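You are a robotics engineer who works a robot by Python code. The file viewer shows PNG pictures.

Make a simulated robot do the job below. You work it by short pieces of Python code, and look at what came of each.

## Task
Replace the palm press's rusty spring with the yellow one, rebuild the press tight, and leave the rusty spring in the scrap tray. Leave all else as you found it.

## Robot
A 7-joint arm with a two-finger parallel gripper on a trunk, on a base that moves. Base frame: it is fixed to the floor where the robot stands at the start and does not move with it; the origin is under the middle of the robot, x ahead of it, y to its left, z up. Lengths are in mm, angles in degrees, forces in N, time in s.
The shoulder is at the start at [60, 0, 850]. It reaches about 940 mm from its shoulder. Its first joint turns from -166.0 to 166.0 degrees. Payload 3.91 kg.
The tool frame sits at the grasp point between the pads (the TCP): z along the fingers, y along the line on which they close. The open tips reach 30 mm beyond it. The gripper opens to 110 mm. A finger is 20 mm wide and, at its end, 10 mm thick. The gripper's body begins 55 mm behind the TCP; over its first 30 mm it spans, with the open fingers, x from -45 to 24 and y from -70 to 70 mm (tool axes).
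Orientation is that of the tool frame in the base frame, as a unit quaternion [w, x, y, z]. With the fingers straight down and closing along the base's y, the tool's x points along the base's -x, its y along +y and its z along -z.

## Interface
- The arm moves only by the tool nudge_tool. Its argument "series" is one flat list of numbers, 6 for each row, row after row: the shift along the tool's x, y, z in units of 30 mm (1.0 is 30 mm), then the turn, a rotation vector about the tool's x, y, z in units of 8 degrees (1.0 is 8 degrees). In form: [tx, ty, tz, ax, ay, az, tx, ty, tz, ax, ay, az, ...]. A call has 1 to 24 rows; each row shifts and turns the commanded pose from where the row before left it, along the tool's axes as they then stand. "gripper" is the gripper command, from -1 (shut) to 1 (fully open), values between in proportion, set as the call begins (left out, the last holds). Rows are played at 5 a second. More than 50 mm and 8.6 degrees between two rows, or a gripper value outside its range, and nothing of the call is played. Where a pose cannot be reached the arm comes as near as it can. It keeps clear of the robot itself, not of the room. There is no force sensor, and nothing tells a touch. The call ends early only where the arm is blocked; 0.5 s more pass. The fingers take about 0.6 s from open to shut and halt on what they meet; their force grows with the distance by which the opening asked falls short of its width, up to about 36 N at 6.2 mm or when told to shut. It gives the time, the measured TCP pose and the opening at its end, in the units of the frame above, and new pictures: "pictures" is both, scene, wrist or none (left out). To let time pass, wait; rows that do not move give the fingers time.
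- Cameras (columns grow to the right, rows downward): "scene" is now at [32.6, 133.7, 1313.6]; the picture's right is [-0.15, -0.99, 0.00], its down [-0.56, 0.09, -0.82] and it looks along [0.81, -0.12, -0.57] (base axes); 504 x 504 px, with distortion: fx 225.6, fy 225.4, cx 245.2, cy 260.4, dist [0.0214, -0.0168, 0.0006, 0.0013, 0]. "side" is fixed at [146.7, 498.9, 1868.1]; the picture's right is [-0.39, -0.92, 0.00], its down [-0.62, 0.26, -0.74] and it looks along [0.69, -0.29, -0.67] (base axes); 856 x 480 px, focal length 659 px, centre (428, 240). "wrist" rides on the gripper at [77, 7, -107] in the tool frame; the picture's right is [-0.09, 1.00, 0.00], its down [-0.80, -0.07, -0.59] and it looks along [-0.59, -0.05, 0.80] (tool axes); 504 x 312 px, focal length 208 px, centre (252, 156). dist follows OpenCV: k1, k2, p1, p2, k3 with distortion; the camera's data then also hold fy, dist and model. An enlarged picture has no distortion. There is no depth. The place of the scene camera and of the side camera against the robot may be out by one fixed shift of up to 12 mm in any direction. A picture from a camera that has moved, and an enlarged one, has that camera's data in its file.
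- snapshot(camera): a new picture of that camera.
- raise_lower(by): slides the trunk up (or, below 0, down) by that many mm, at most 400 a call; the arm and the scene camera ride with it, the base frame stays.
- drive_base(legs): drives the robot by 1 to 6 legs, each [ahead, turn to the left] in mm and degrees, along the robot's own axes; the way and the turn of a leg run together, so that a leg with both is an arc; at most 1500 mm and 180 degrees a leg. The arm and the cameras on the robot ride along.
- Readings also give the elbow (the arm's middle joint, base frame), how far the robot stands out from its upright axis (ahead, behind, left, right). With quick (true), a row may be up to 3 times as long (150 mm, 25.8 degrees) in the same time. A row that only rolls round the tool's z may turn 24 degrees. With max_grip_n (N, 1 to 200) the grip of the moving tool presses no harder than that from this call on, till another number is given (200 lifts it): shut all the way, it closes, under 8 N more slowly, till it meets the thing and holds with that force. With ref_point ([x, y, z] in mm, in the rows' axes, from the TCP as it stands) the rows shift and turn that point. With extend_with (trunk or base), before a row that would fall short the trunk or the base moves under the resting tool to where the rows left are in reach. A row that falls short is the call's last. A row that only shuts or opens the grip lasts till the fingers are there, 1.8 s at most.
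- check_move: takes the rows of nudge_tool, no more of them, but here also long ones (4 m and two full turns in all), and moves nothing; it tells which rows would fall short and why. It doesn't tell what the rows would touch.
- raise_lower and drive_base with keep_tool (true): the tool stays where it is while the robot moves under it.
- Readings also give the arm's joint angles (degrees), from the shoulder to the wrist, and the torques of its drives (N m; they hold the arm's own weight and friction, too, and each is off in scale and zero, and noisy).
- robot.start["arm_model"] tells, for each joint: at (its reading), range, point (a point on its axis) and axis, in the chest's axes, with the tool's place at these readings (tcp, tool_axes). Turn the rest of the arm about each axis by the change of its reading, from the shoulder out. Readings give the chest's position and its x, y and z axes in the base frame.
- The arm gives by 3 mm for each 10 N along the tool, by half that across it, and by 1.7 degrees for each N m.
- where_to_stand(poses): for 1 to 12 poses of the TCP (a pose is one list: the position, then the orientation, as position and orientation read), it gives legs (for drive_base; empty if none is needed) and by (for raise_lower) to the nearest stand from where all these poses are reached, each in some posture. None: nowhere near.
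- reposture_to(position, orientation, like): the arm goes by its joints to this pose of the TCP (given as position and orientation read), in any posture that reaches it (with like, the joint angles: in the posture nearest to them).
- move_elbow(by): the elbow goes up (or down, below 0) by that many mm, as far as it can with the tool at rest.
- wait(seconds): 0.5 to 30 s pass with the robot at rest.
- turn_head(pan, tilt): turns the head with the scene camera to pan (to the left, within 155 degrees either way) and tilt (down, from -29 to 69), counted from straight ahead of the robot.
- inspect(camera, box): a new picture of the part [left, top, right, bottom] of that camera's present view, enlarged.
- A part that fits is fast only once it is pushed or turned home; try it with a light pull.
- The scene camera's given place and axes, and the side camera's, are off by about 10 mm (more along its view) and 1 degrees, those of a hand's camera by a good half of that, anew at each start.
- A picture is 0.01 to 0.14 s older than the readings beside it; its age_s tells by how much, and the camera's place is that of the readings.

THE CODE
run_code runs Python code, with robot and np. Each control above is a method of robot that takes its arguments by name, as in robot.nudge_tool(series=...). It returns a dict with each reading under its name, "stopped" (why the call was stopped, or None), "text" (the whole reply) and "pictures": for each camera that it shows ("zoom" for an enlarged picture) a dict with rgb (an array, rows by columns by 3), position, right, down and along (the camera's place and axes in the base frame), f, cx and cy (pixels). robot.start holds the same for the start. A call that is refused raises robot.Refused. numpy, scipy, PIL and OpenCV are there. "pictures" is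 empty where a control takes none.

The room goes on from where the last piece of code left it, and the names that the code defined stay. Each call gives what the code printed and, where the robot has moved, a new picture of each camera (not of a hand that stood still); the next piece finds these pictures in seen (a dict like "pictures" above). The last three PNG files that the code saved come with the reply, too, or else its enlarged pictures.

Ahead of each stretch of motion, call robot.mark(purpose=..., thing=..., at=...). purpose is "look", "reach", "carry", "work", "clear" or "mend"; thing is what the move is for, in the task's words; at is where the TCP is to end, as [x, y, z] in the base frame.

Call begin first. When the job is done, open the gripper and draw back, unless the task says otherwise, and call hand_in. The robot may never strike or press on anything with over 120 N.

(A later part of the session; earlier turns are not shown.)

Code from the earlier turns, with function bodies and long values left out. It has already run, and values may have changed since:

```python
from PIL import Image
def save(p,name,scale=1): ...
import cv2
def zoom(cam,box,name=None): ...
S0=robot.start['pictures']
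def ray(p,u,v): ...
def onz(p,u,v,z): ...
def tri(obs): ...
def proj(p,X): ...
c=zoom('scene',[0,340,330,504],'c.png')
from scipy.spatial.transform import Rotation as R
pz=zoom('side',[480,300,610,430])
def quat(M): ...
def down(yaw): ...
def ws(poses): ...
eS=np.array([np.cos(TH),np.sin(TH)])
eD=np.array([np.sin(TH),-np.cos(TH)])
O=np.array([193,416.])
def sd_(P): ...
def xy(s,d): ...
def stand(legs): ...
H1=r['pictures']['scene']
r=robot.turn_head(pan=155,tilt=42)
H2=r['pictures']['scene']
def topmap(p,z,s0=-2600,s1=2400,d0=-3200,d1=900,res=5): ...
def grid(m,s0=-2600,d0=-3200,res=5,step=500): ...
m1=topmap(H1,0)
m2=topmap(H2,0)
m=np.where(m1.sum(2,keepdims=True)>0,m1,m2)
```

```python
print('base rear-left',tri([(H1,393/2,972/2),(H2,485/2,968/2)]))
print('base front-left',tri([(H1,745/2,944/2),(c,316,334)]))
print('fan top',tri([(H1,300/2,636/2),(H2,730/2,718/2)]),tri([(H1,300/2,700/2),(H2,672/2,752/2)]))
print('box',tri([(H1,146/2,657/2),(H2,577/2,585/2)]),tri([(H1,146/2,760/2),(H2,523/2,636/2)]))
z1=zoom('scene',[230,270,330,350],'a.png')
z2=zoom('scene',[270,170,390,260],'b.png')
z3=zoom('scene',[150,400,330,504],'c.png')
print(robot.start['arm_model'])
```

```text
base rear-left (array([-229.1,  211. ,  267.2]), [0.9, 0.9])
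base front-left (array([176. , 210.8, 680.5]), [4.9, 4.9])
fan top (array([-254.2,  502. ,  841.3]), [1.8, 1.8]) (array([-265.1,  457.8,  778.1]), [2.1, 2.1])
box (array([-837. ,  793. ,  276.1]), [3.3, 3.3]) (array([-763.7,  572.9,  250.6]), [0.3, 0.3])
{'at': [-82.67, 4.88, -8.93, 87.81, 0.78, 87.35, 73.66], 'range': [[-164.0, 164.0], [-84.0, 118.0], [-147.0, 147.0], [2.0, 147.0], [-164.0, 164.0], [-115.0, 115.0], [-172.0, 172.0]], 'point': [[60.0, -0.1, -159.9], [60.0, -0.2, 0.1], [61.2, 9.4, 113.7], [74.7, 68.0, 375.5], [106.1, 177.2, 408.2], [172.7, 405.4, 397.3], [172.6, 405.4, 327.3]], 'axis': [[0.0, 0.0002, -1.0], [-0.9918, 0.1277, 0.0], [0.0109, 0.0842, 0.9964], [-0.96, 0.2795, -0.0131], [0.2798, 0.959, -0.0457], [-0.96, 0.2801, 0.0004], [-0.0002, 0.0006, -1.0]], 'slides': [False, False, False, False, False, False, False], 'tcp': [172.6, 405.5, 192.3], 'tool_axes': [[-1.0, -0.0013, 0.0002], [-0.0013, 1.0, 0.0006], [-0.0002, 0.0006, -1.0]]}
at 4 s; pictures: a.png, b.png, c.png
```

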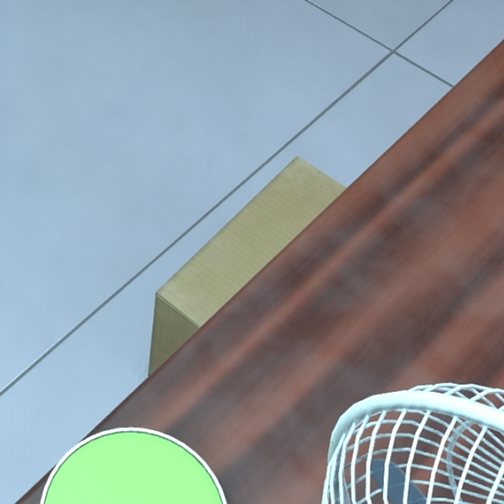

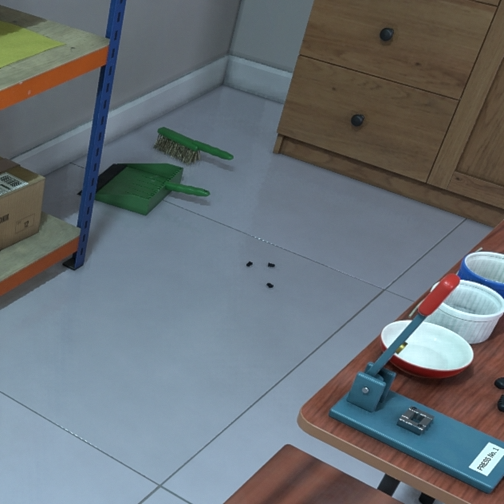

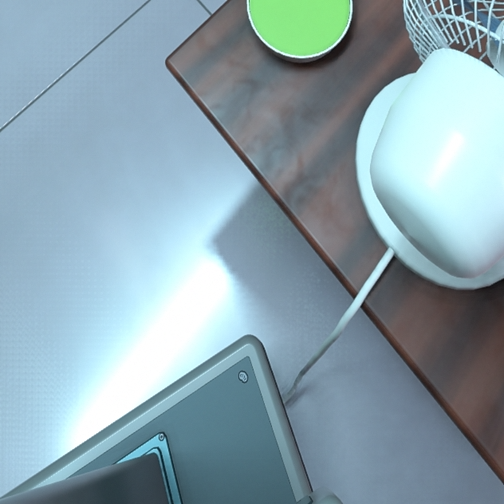

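```python
import time
ST={}
def upd(r):
    for k,v in r.items():
        if k not in('pictures','text'): ST[k]=v
    return r
def Rq(q): return R.from_quat([q[1],q[2],q[3],q[0]]).as_matrix()
def meas(): return np.array(ST['position'],float),Rq(ST['orientation'])
def show():
    x,y,h=ST['robot x, y, heading']
    print('t',ST['clock'],'stop',ST.get('stopped'),'tcp',ST['position'],'sd',sd_(ST['position']),'w',ST['width'],'q',ST['joint angles'],'base sd',sd_([x,y]),'h',h,'chest z',ST['chest position'][2])
upd(robot.start)
robot.mark(purpose='reach',thing='palm press (drive round to the front of the table)',at=[783,-13,1000])
r=upd(robot.drive_base(legs=[[-100,16],[-770,0]]))
print(r['text']);show()
H3=r['pictures']['scene']; save(H3,'h3.png',2)
```

```text
clock: 8.9
position: [-810.0, 202.6, 1041.8]
orientation: [0.0, -0.144, 0.99, 0.0]
width: 110.0
joint angles: [-82.6, 4.9, -8.9, 87.8, 0.7, 87.3, 73.7]
joint torques: [0.14, -11.73, -0.91, -7.27, -0.16, 0.01, -0.16]
elbow: [-807.0, -146.0, 1225.1]
trunk travel left (down, up): [-295.0, 315.0]
robot x, y, heading: [-860.8, -235.5, 16.4]
stands out: [250.0, 250.0, 476.0, 258.0]
chest position: [-859.3, -233.9, 849.3]
chest axes: [[0.9589, 0.2837, 0.0008], [-0.2837, 0.9589, -0.0002], [-0.0009, -0.0001, 1.0]]
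head pan, tilt: [154.7, 42.0]
t 8.9 stop None tcp [-810.0, 202.6, 1041.8] sd [-1017.6  -126.5] w 110.0 q [-82.6, 4.9, -8.9, 87.8, 0.7, 87.3, 73.7] base sd [-1209.    270.8] h 16.4 chest z 849.3
at 9 s; pictures: scene, wrist, side, h3.png
```

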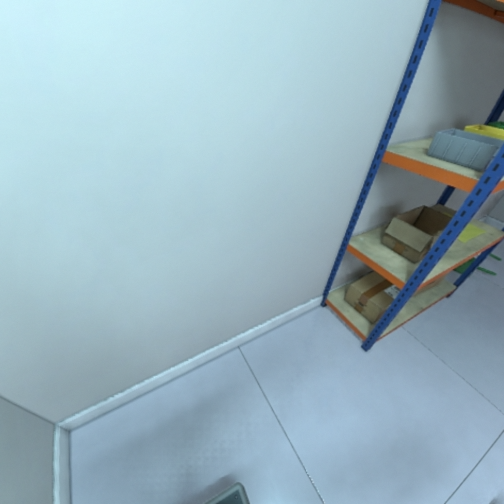

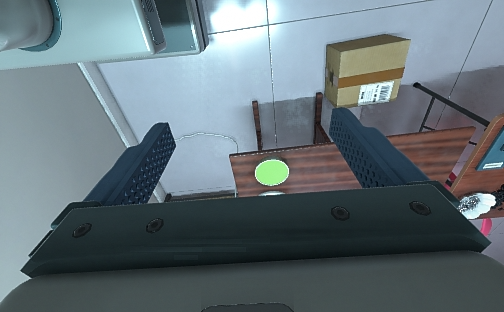

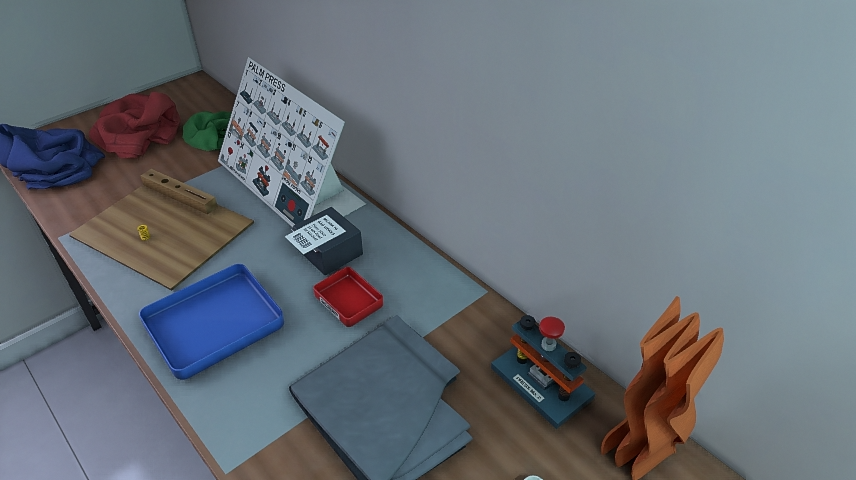

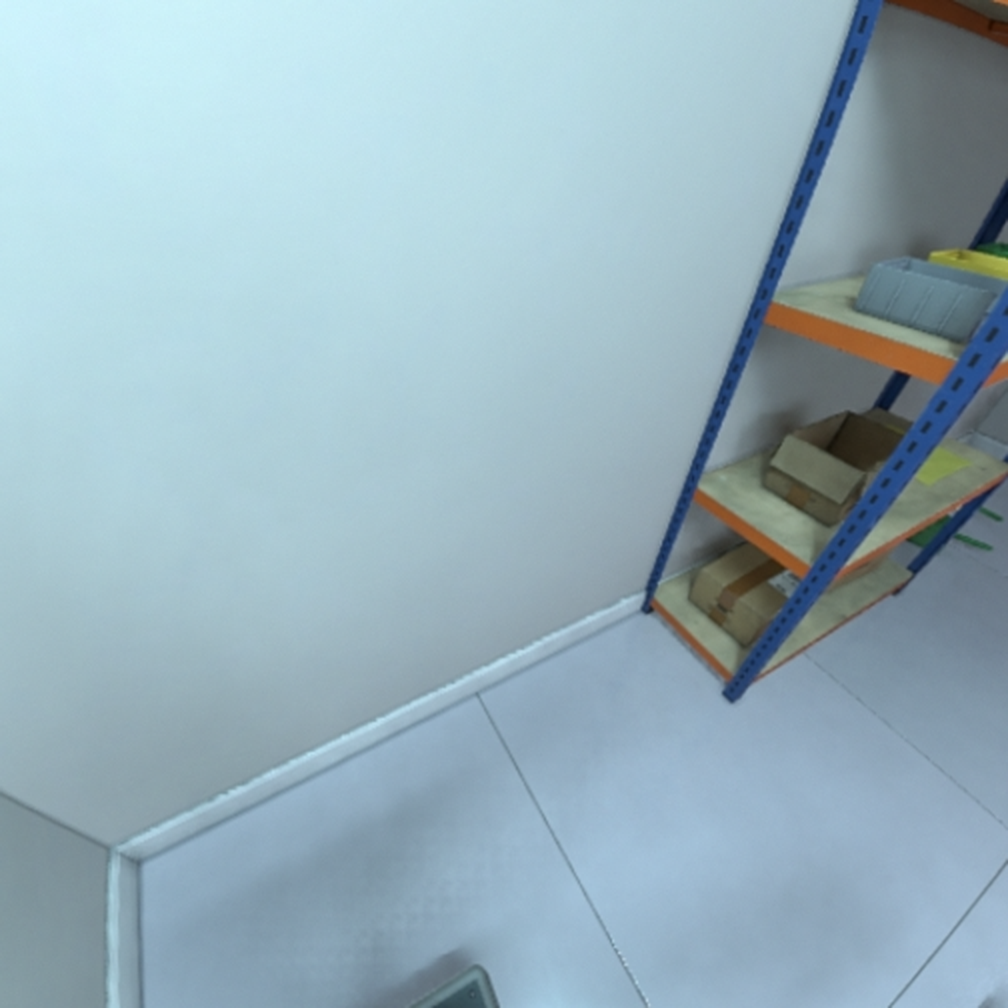

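```python
r=upd(robot.drive_base(legs=[[0,91.5]],keep_tool=True)); show(); print(ST['stands out'])
r=upd(robot.turn_head(pan=0,tilt=42))
H4=r['pictures']['scene']; save(H4,'h4.png',2)
Image.fromarray(grid(topmap(H4,0))).save('m1.png')
```

```text
t 22.1 stop None tcp [-796.6, 201.8, 1041.9] sd [-1005.2  -121.4] w 110.0 q [-23.9, -0.3, -51.9, 93.6, -0.1, 86.8, 63.1] base sd [-1208.6   268.7] h 106.5 chest z 849.3
[472.0, 250.0, 274.0, 258.0]
at 25 s; pictures: scene, wrist, side, h4.png, m1.png
```

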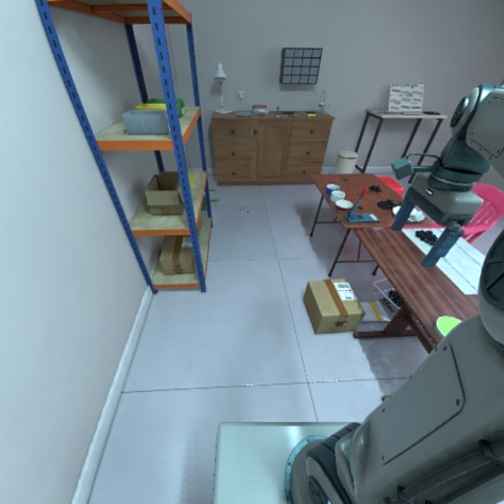

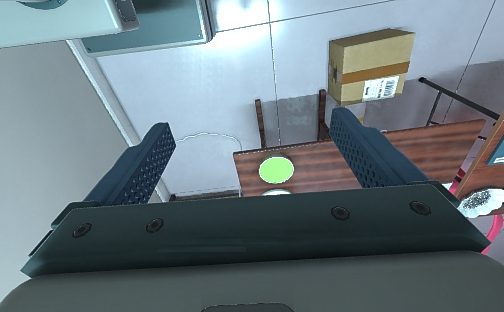

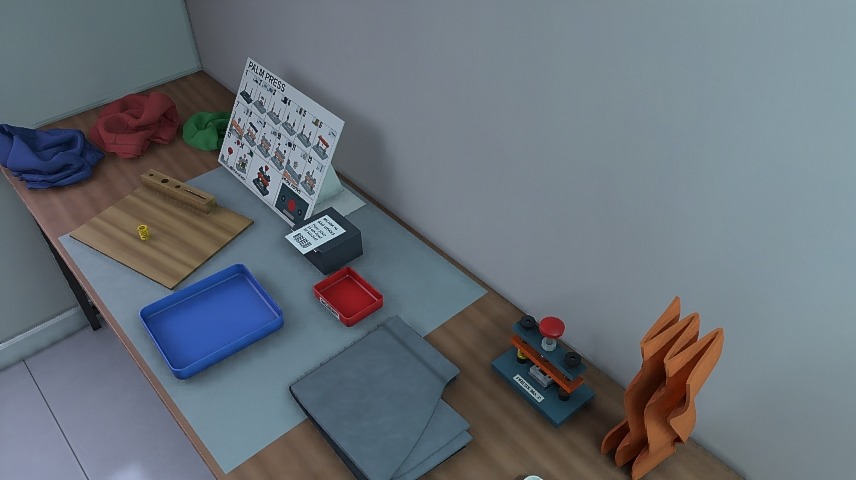

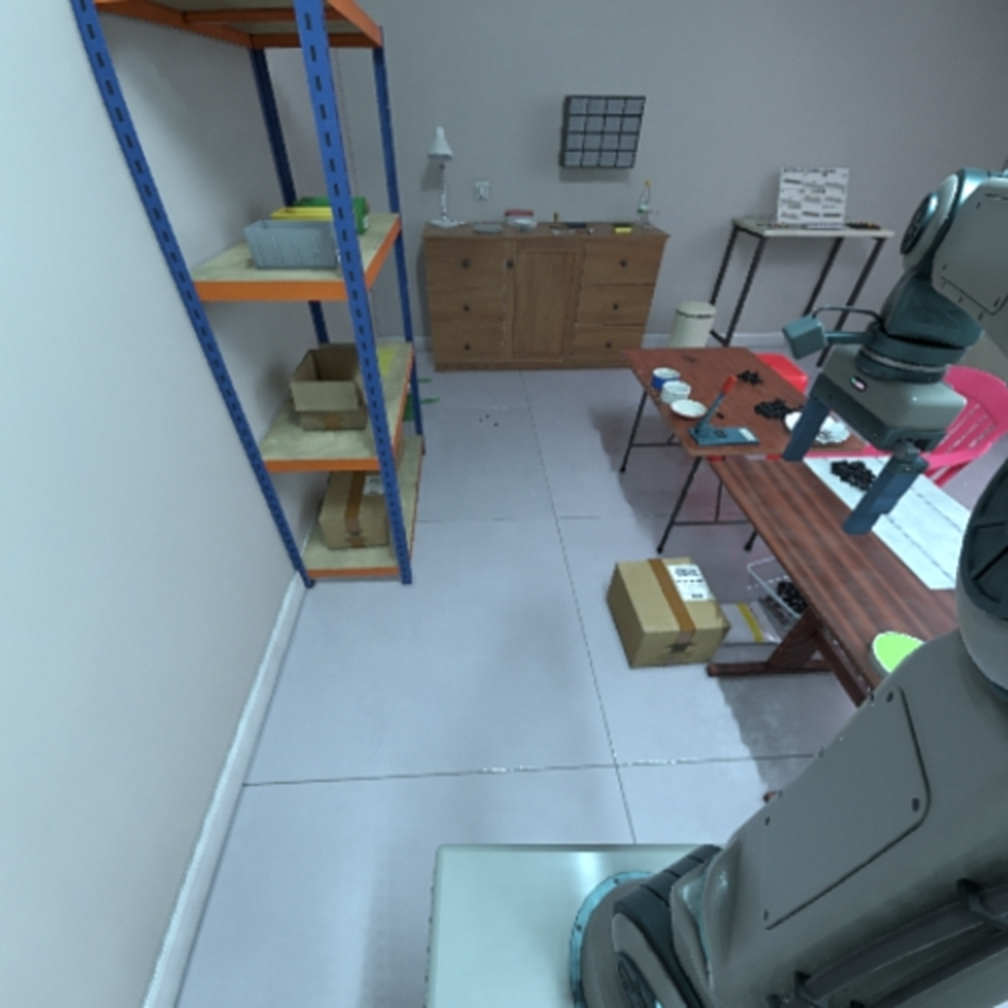

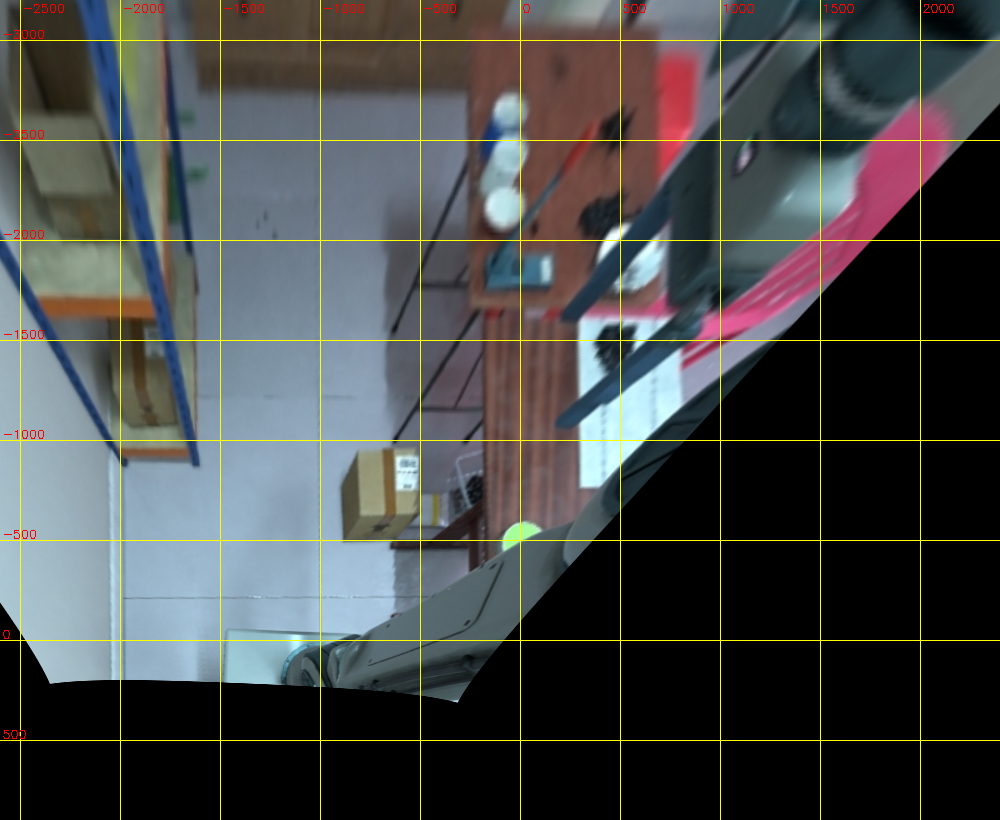

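```python
r=upd(robot.drive_base(legs=[[300,3.5],[900,0],[500,-20],[370,0],[350,-36]])); show()
H5=r['pictures']['scene']; save(H5,'h5.png',2)
Image.fromarray(grid(topmap(H5,0))).save('m1.png')
```

```text
t 37.7 stop None tcp [-889.7, 2313.2, 1042.2] sd [ -402.3 -2147. ] w 110.0 q [-23.8, -0.2, -51.9, 93.6, -0.1, 86.8, 63.1] base sd [ -829.1 -2046. ] h 56.4 chest z 849.4
at 38 s; pictures: scene, wrist, side, h5.png, m1.png
```

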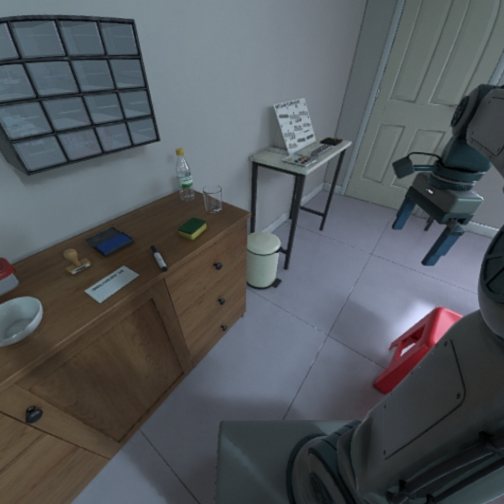

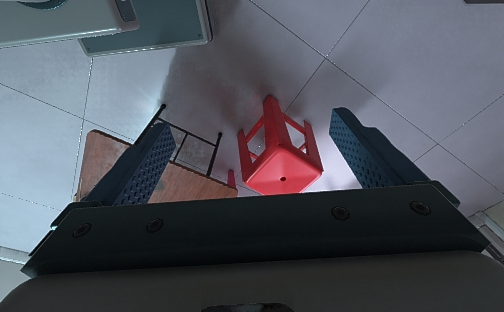

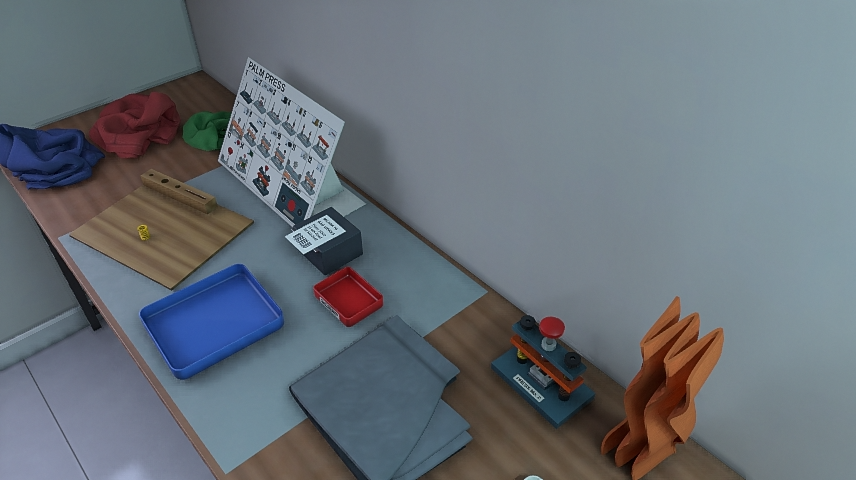

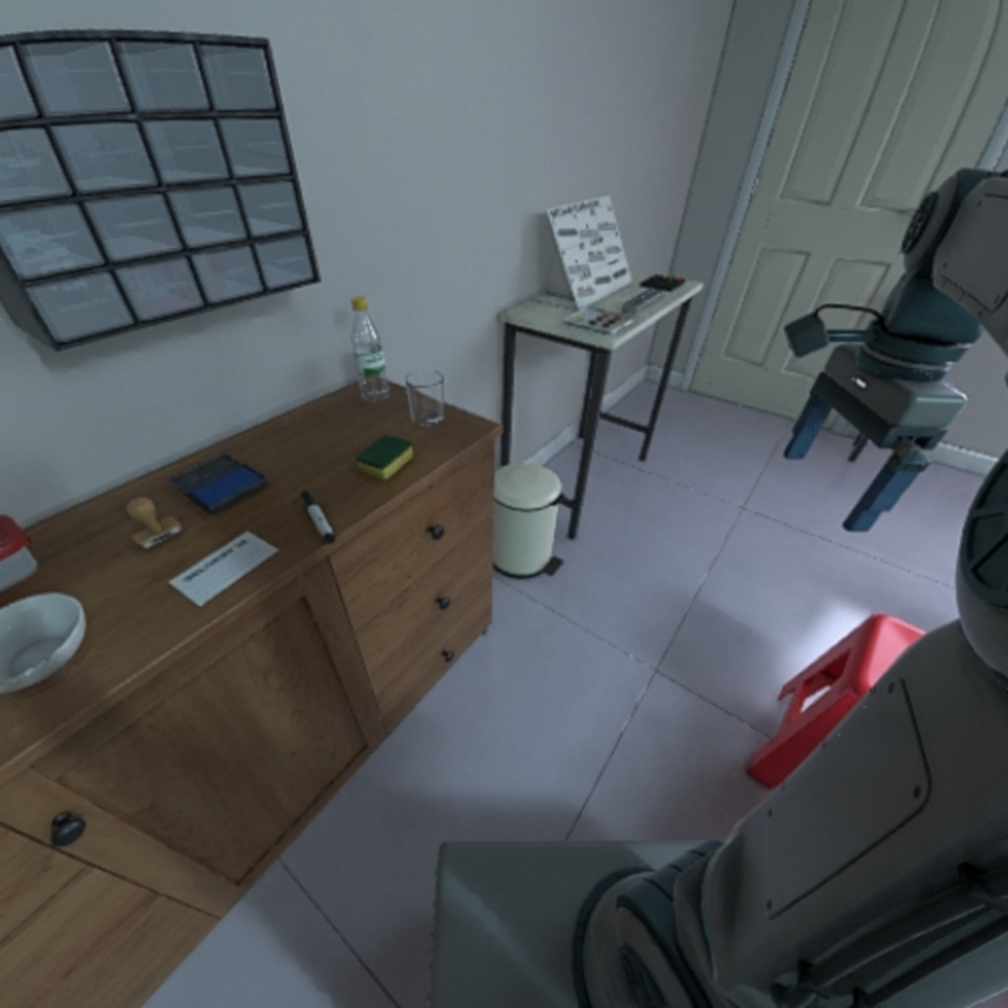

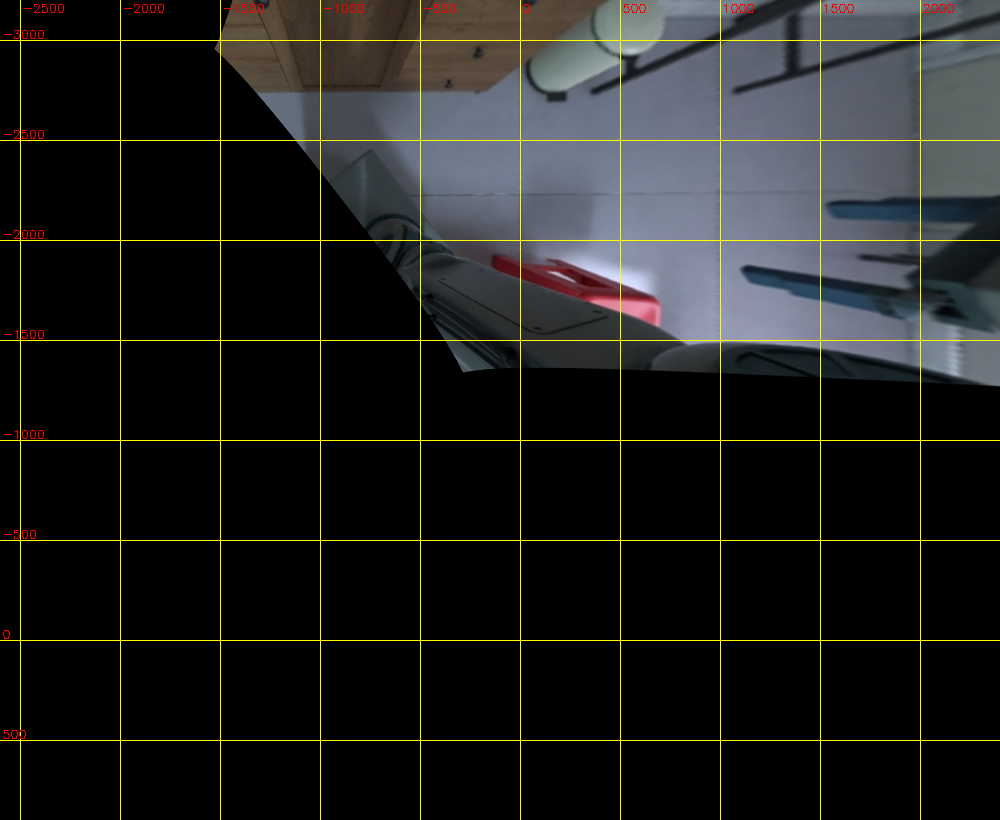

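```python
r=upd(robot.drive_base(legs=[[700,-37.3],[450,0],[1100,-90],[450,0]])); show()
H6=r['pictures']['scene']; save(H6,'h6.png',2)
Image.fromarray(grid(topmap(H6,0))).save('m1.png')
```

```text
t 51.4 stop None tcp [656.3, 1364.4, 1042.1] sd [ 748.1 -744.6] w 110.0 q [-23.7, -0.2, -51.9, 93.5, 0.0, 86.8, 63.0] base sd [  939.2 -1141.8] h -72.1 chest z 849.6
at 51 s; pictures: scene, wrist, side, h6.png, m1.png
```

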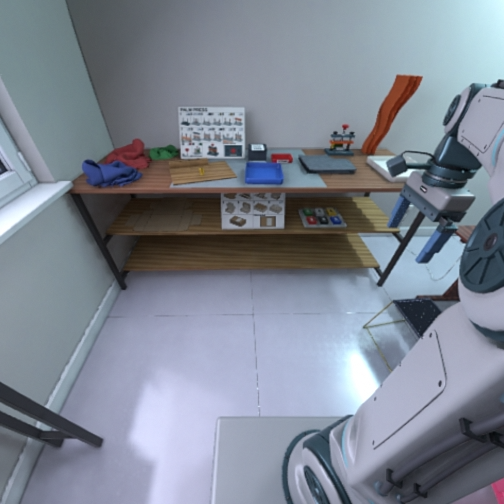

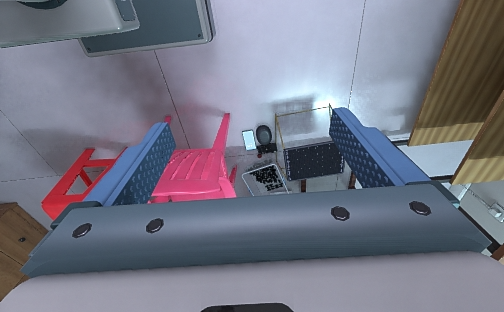

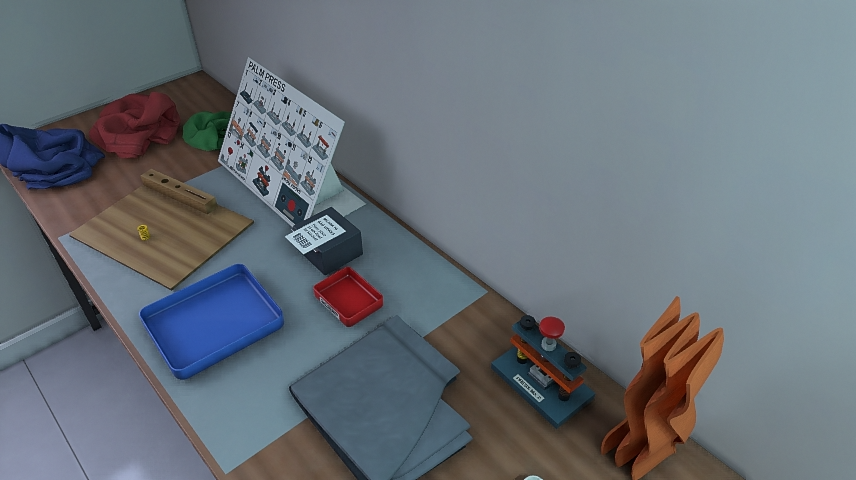

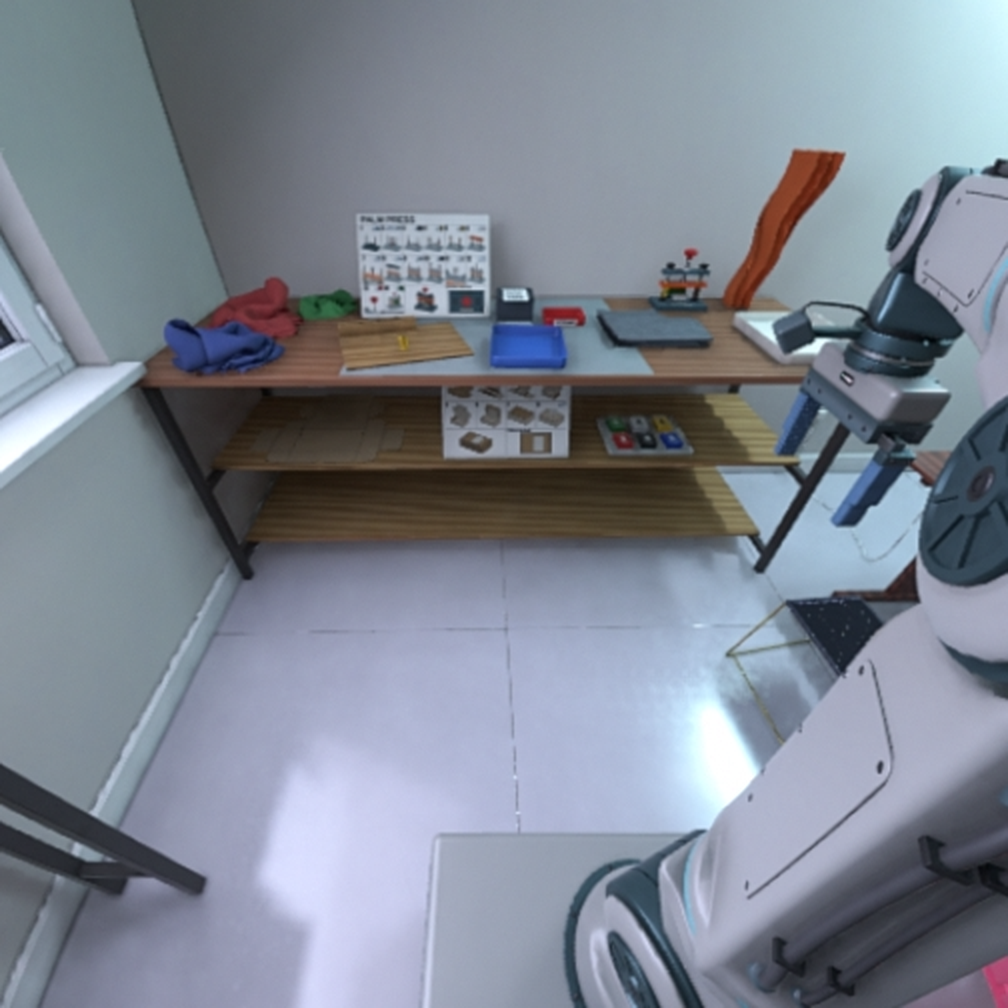

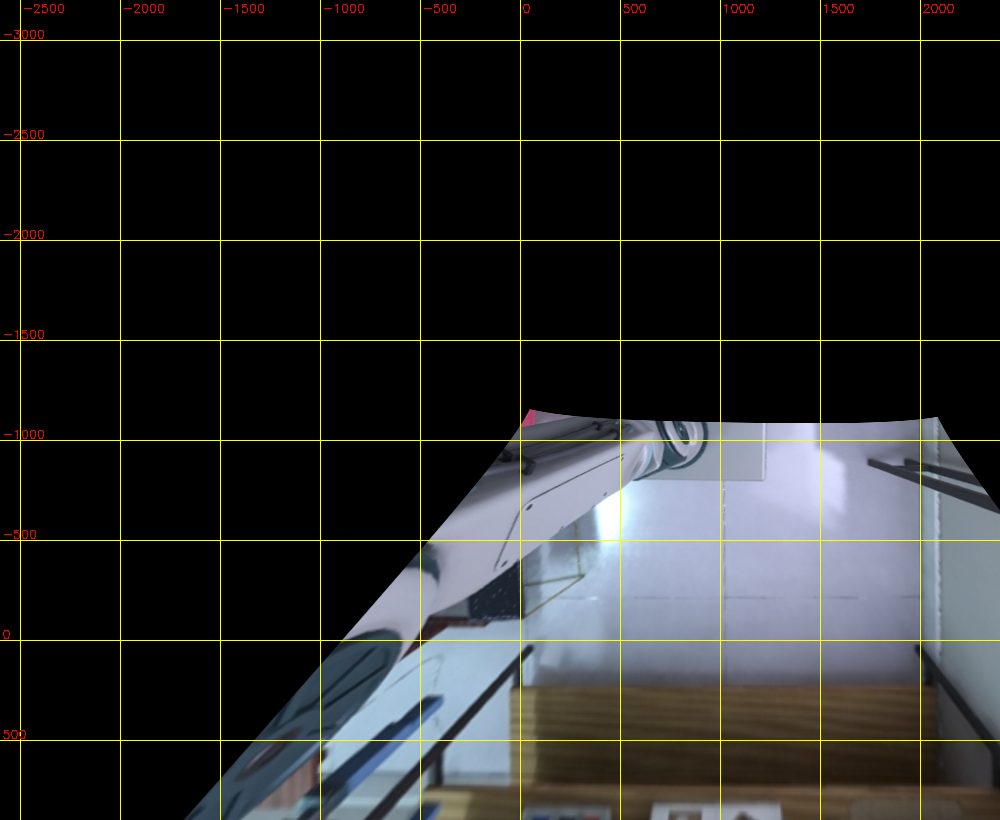

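```python
F1=zoom('scene',[300,100,384,184],'a.png')
F2=zoom('scene',[165,100,249,184],'b.png')
F3=zoom('scene',[235,130,335,230],'c.png')
print(F1['position'],F1['f'])
```

```text
[ 859.  1822.7 1300.2] 1359.0
at 51 s; pictures: a.png, b.png, c.png
```

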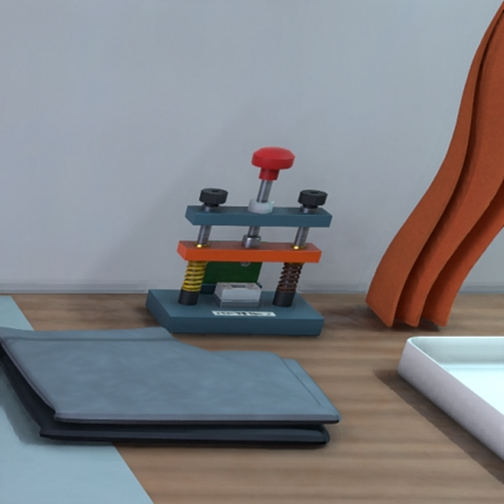

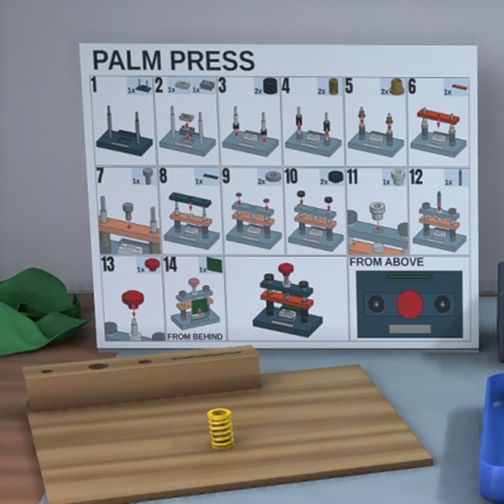

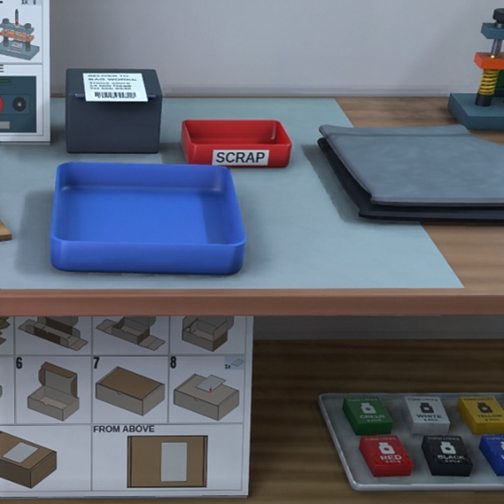

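```python
def T(nm,*obs):
    X,e=tri(list(obs)); print(nm,X,'sd',sd_(X),e); return X
T('base FL top',(pz,228,236),(F1,164,317))
T('base FR top',(pz,474,459),(F1,324,319))
T('base FR low',(pz,473,477),(F1,321,336))
T('nutL top',(pz,364,75),(F1,214,191))
T('nutR top',(pz,530,213),(F1,314,193))
T('knob top',(pz,455,91),(F1,274,152))
T('bar FL top',(pz,307,96),(F1,190,212))
T('bar FR top',(pz,533,286),(F1,333,214))
T('plate FL top',(pz,301,140),(F1,181,248))
T('plate FR top',(pz,523,330),(F1,322,250))
sd=S0['side']
T('mat FR',(sd,225,473),(F3,464,288))
T('mat BR',(sd,487,290),(F3,334,99))
T('spring top',(sd,142.5,227),(F2,220,412))
T('board FR',(sd,172,287),(F2,433,460))
T('board BR',(sd,254,220),(F2,360,366))
for nm,(u,v) in dict(tedge1=(160,378),tedge2=(500,376),tedge3=(800,377)).items(): print(nm,sd_(onz(H6,u/2,v/2,780)))
for z in (100,150,200,400,450,500): print(z,'shelf lo',sd_(onz(H6,247/2,541/2,z)),sd_(onz(H6,758/2,533/2,z)),'hi',sd_(onz(H6,213/2,468/2,z)),sd_(onz(H6,798/2,461/2,z)))
print('stool',sd_(onz(H6,728/2,655/2,0)), 'legs',sd_(onz(H6,248/2,578/2,0)),sd_(onz(H6,760/2,572/2,0)))
```

```text
base FL top [842.1  70.2 807.1] sd [500.2 539.2] [4.4, 4.4]
base FR top [669.4  21.4 808.3] sd [321.  528.8] [6.5, 6.5]
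base FR low [668.1  19.7 790.3] sd [319.3 529.9] [7.9, 7.9]
nutL top [821.5  11.5 928.1] sd [461.6 587.8] [8.0, 8.0]
nutR top [715.1 -19.8 926.6] sd [350.7 582.6] [7.9, 7.9]
knob top [768.2  -4.2 966.3] sd [406.1 585.3] [7.6, 7.6]
bar FL top [839.4  33.3 907.9] sd [485.6 573.2] [4.4, 4.4]
bar FR top [689.4  -8.1 909. ] sd [330.3 563.2] [6.7, 6.7]
plate FL top [840.5  32.7 871. ] sd [486.4 574.1] [4.7, 4.7]
plate FR top [690.   -9.2 872. ] sd [330.5 564.4] [6.9, 6.9]
mat FR [813.3 600.9 794.5] sd [646.6  28.3] [9.9, 9.9]
mat BR [1030.6  -18.   793.1] sd [649.5 684.2] [10.4, 10.4]
spring top [1502.4  664.5  835. ] sd [1318.6  193.7] [8.3, 8.3]
board FR [1304.1  628.4  801.6] sd [1119.5  162.8] [10.2, 10.2]
board BR [1464.6  411.7  802.2] sd [1200.2  420.1] [9.3, 9.3]
tedge1 [1942.9   45.3]
tedge2 [1044.1   43.9]
tedge3 [254.7  19.4]
100 shelf lo [1987.6  123. ] [ 42.7 133.9] hi [2322.8  602.2] [-360.3  610.4]
150 shelf lo [1950.2   71.6] [86.3 82. ] hi [2271.5  530.8] [-299.9  538.7]
200 shelf lo [1912.8   20.2] [129.9  30.1] hi [2220.1  459.4] [-239.5  467. ]
400 shelf lo [1763.2 -185.5] [ 304.4 -177.4] hi [2014.6  173.9] [  2.2 180.1]
450 shelf lo [1725.7 -236.9] [ 348.  -229.3] hi [1963.2  102.5] [ 62.6 108.3]
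500 shelf lo [1688.3 -288.4] [ 391.6 -281.1] hi [1911.8   31.1] [123.   36.6]
stool [ 311.6 -326.8] legs [1982.7   26.1] [46.  23.9]
at 51 s; pictures: none, as the robot has not moved
```

```python
Z1=zoom('side',[500,308,600,388],'a.png')
Z2=zoom('side',[495,345,595,425],'b.png')
F4=zoom('scene',[320,120,362,162],'c.png')
print(Z1['f'],Z2['f'],F4['f'])
```

```text
3956.4 3956.4 2714.6
at 51 s; pictures: a.png, b.png, c.png
```

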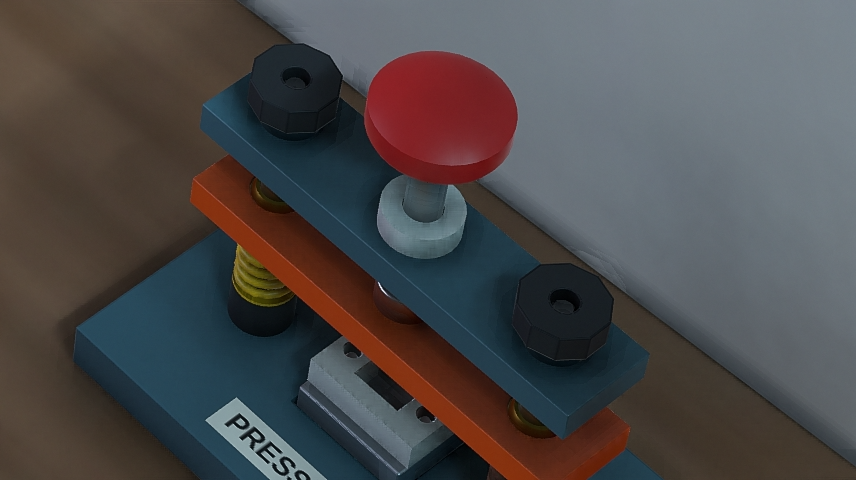

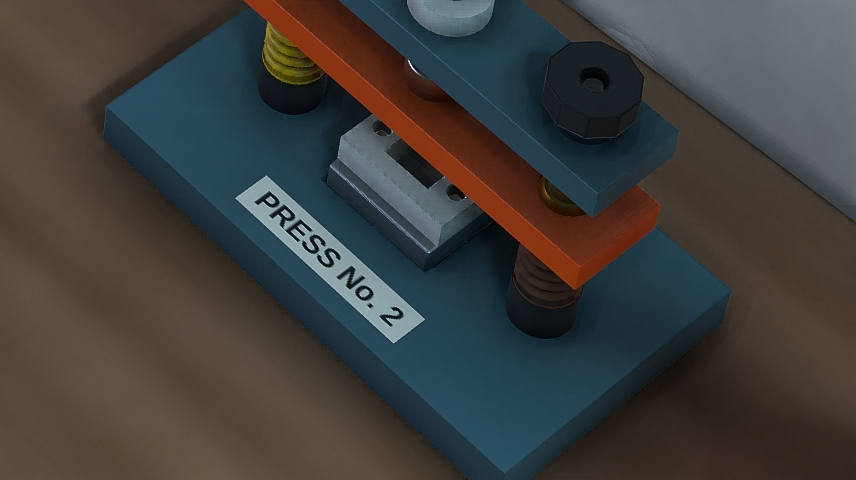

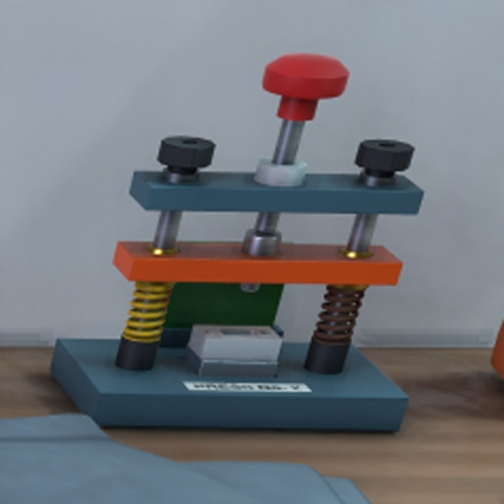

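```python
zb=807
FL,FR,BR=[onz(Z2,u,v,zb) for u,v in [(104,106),(506,473),(731,291)]]
print(np.linalg.norm(FL-FR),np.linalg.norm(BR-FR),np.degrees(np.arctan2(*(FL-FR)[[1,0]])),np.degrees(np.arctan2(*(BR-FR)[[1,0]])))
ex=(FL-FR)/np.linalg.norm(FL-FR); ey=np.array([ex[1],-ex[0],0])
C=(FL+BR)/2; print('centre',C,sd_(C))
def loc(X): return np.array([(X-C)@ex,(X-C)@ey,X[2]-zb])
def onplane(p,u,v,P0,n):
    o,d=ray(p,u,v); return o+d*((P0-o)@n)/(d@n)
for nm,(p,u,v) in dict(nutL=(Z1,296,77),nutR=(Z1,565,299),knob=(Z1,441,104),bush=(Z1,422,205)).items():
    print(nm,loc(onplane(p,u,v,C,ey)))
for z in (98,100,102,104):
    print(z,[loc(onz(Z1,u,v,zb+z)) for u,v in [(202,105),(566,417),(650,354)]])
for z in (60,62,64,66):
    print(z,[loc(onz(Z1,u,v,zb+z)) for u,v in [(192,180),(630,426)]],loc(onz(Z2,581,267,zb+z)))
# front view on the post plane
Cf=tri([(pz,455,91),(F1,274,152)])[0]
for nm,(u,v) in dict(knobtop=(306,57),knobL=(263,76),knobR=(349,78),knobrimlow=(305,92),knobneckL=(277,112),knobneckR=(315,114),knobbot=(296,117),rodL=(276,140),rodR=(302,140),bushtop=(281,163),bushL=(255,174),bushR=(307,174),bushbot=(280,180),nutLtop=(188,141),nutLL=(159,154),nutLR=(214,154),nutLbot=(186,165),washLL=(164,176),washLR=(200,176),washbot=(181,179),nutRtop=(387,144),postLL=(156,228),postLR=(179,228),sprT=(153,275),sprB=(139,340),spaL=(118,353),spaR=(154,353),spaB=(133,365)).items():
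    X=onplane(F4,u,v,C,ey); print(nm,loc(X))
```

```text
179.63444257188561 105.03631327210397 16.26825583271295 -73.6773976817666
centre [778.5  -8.9 807. ] [414.2 593.1]
nutL [ 55.3   0.  118.8]
nutR [-56.3   0.  118.3]
knob [  0.   -0.  155.7]
bush [ -0.1  -0.  108.7]
98 [array([ 77.3, -17. ,  98. ]), array([-77. , -18.5,  98. ]), array([-77.4,  18.5,  98. ])]
100 [array([ 76.2, -18.4, 100. ]), array([-77.8, -19.8, 100. ]), array([-78.2,  17.1, 100. ])]
102 [array([ 75.1, -19.7, 102. ]), array([-78.6, -21.1, 102. ]), array([-79. ,  15.7, 102. ])]
104 [array([ 73.9, -21. , 104. ]), array([-79.4, -22.5, 104. ]), array([-79.8,  14.2, 104. ])]
60 [array([ 77.9, -16.4,  60. ]), array([-76.4,  19.7,  60. ])] [-76.7 -16.5  60. ]
62 [array([ 76.8, -17.7,  62. ]), array([-77.1,  18.4,  62. ])] [-77.4 -17.8  62. ]
64 [array([ 75.7, -19. ,  64. ]), array([-77.9,  17. ,  64. ])] [-78.2 -19.1  64. ]
66 [array([ 74.6, -20.3,  66. ]), array([-78.7,  15.6,  66. ])] [-79.  -20.4  66. ]
knobtop [-15.9  -0.  155.9]
knobL [  5.   -0.  146.5]
knobR [-42.5  -0.  145.8]
knobrimlow [-20.4  -0.  138.8]
knobneckL [ -7.8  -0.  128.9]
knobneckR [-29.1  -0.  128.1]
knobbot [-19.    0.  126.5]
rodL [-11.2  -0.  115. ]
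rodR [-25.6  -0.  115.1]
bushtop [-17.3  -0.  103.4]
bushL [-4.3 -0.  97.8]
bushR [-33.4   0.   98. ]
bushbot [-19.2   0.   94.8]
nutLtop [ 37.7  -0.  114.1]
nutLL [ 52.2  -0.  107.5]
nutLR [ 21.4   0.  107.7]
nutLbot [ 35.6  -0.  102. ]
washLL [46.5  0.  96.4]
washLR [26.3  0.  96.5]
washbot [36.5 -0.  94.9]
nutRtop [-73.5  -0.  113.4]
postLL [44.1 -0.  69.6]
postLR [31.1 -0.  69.7]
sprT [39.5 -0.  44.8]
sprB [38.7  0.   9.7]
spaL [49.2 -0.   2.4]
spaR [28.2 -0.   2.6]
spaB [38.8 -0.  -4.1]
at 51 s; pictures: none, as the robot has not moved
```

```python
def simlegs(legs,x=None,h=None,n=20):
    if x is None: x=np.array(ST['robot x, y, heading'][:2],float); h=ST['robot x, y, heading'][2]
    out=[]
    for a,t in legs:
        for i in range(n):
            hm=np.radians(h+t/n/2); x=x+a/n*np.array([np.cos(hm),np.sin(hm)]); h+=t/n; out.append((x.copy(),h))
    return out
outline=np.array([[250,225],[250,-225],[-250,225],[-250,-225],[100,258],[100,-258],[-100,-258],[-100,258]],float)
def clear_stool(path):
    m=1e9
    for x,h in path:
        Rm=R.from_euler('z',h,degrees=True).as_matrix()[:2,:2]
        for o in outline:
            s,d=sd_(x+Rm@o); dd=max(-620-d,d+320,0); ds=max(s-315,0); m=min(m,np.hypot(ds,dd))
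    return m
for legs in ([[200,-27],[450,0],[250,28.2]],[[150,-28],[440,0],[280,29.2]],[[150,-26],[470,0],[260,27.2]]):
    p=simlegs(legs); print(sd_(p[-1][0]),p[-1][1],clear_stool(p))
# trunk top in robot frame
x,y,h=ST['robot x, y, heading']; Rm=R.from_euler('z',h,degrees=True).as_matrix()
for z in (660,680,690):
    print(z,[Rm.T@(onz(H6,u/2,v/2,z)-[x,y,0]) for u,v in [(436,835),(700,833),(422,1005)]])
```

```text
[ 616.  -313.5] -70.89999999999995 34.640665307299116
[ 615.8 -346.4] -70.90000000000023 36.478513792846684
[ 627.3 -329.3] -70.89999999999995 47.91857714539162
660 [array([178.5, 216.6, 660. ]), array([182.4, -98.1, 660. ]), array([ 38.8, 217.7, 660. ])]
680 [array([173.8, 214.6, 680. ]), array([177.5, -90.3, 680. ]), array([ 38.4, 215.7, 680. ])]
690 [array([171.5, 213.6, 690. ]), array([175.1, -86.4, 690. ]), array([ 38.2, 214.6, 690. ])]
at 51 s; pictures: none, as the robot has not moved
```

```python
robot.mark(purpose='reach',thing='palm press',at=[779,-9,925])
r=upd(robot.raise_lower(by=235)); show()
r=upd(robot.drive_base(legs=[[150,-26],[470,0],[260,27.2]])); show()
H7=r['pictures']['scene']; save(H7,'h7.png',2)
```

```text
t 54.7 stop None tcp [657.4, 1362.0, 1275.3] sd [ 748.4 -742. ] w 110.0 q [-25.9, -0.1, -54.1, 93.7, 0.0, 86.6, 62.9] base sd [  939.2 -1141.8] h -72.1 chest z 1086.2
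t 60.6 stop None tcp [653.5, 488.8, 1277.9] sd [459.   81.9] w 110.0 q [-25.9, -0.3, -54.0, 93.7, -0.1, 86.7, 63.1] base sd [ 633.4 -322.3] h -70.3 chest z 1086.0
at 61 s; pictures: scene, wrist, side, h7.png
```

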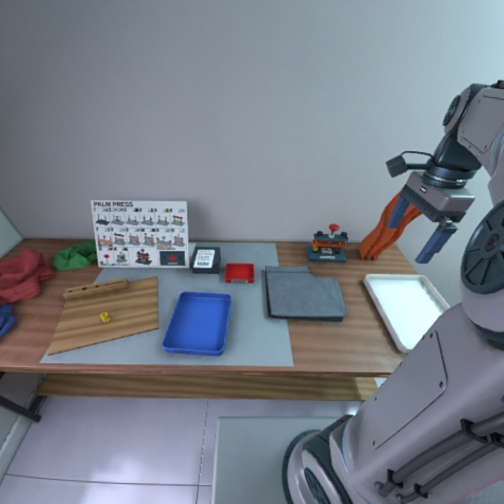

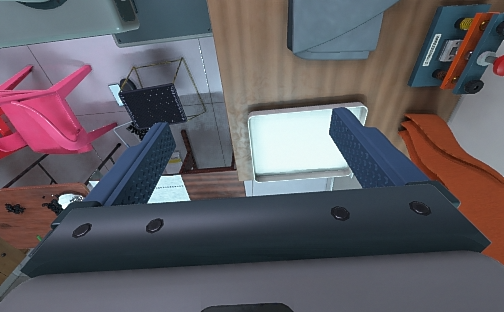

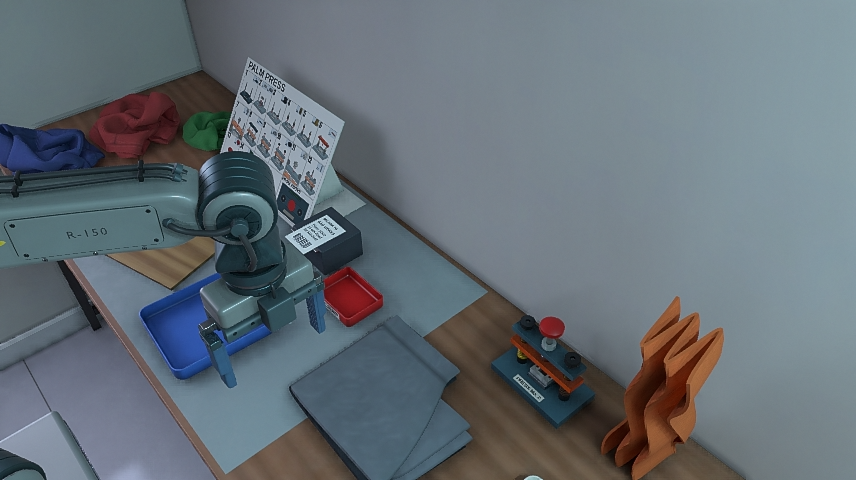

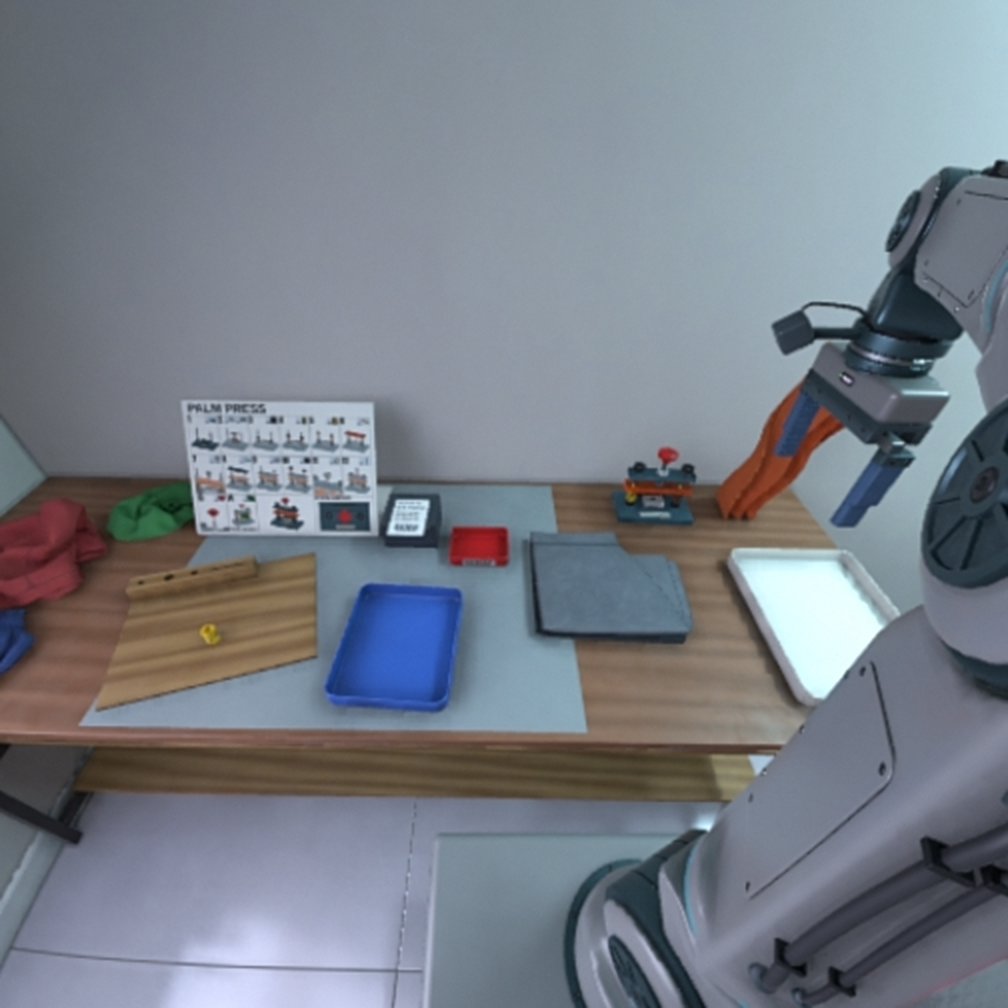

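```python
W7=seen['wrist']; SD7=seen['side']
Wz=zoom('wrist',[390,0,504,110],'a.png')
Hz=zoom('scene',[296,215,356,275],'b.png')
x,y,h=ST['robot x, y, heading']; Rm=R.from_euler('z',h,degrees=True).as_matrix()
rob=lambda X: Rm.T@(np.array(X)-[x,y,0])
for z in (785,790):
    print('edge head',[rob(onz(H7,u/2,v/2,z)) for u,v in [(200,738),(500,741),(750,743)]])
    print('edge wrist',[rob(onz(W7,u,v,z)) for u,v in [(208,2),(220,70),(238,180)]])
print('edge side',[rob(onz(SD7,u,v,790)) for u,v in [(222,478),(150,378)]])
print('trunk corner',rob(tri([(H7,437/2,836/2),(SD7,52,412)])[0]))
print(rob(C))
Sz=zoom('side',[0,380,130,480],'c.png')
```

```text
edge head [array([332.1, 624.4, 785. ]), array([330.1, 140.2, 785. ]), array([ 331.2, -258.7,  785. ])]
edge wrist [array([306.6, -88.3, 785. ]), array([ 305.2, -238.9,  785. ]), array([ 295.9, -649.2,  785. ])]
edge head [array([330. , 621.3, 790. ]), array([328.1, 140.3, 790. ]), array([ 329.1, -256. ,  790. ])]
edge wrist [array([307.4, -88.4, 790. ]), array([ 306. , -237.8,  790. ]), array([ 296.8, -644.6,  790. ])]
edge side [array([348.3,  17.5, 790. ]), array([349.9, 303.7, 790. ])]
trunk corner [175.9 217.3 932.3]
[ 913.1 -228.8  807. ]
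at 61 s; pictures: a.png, b.png, c.png
```

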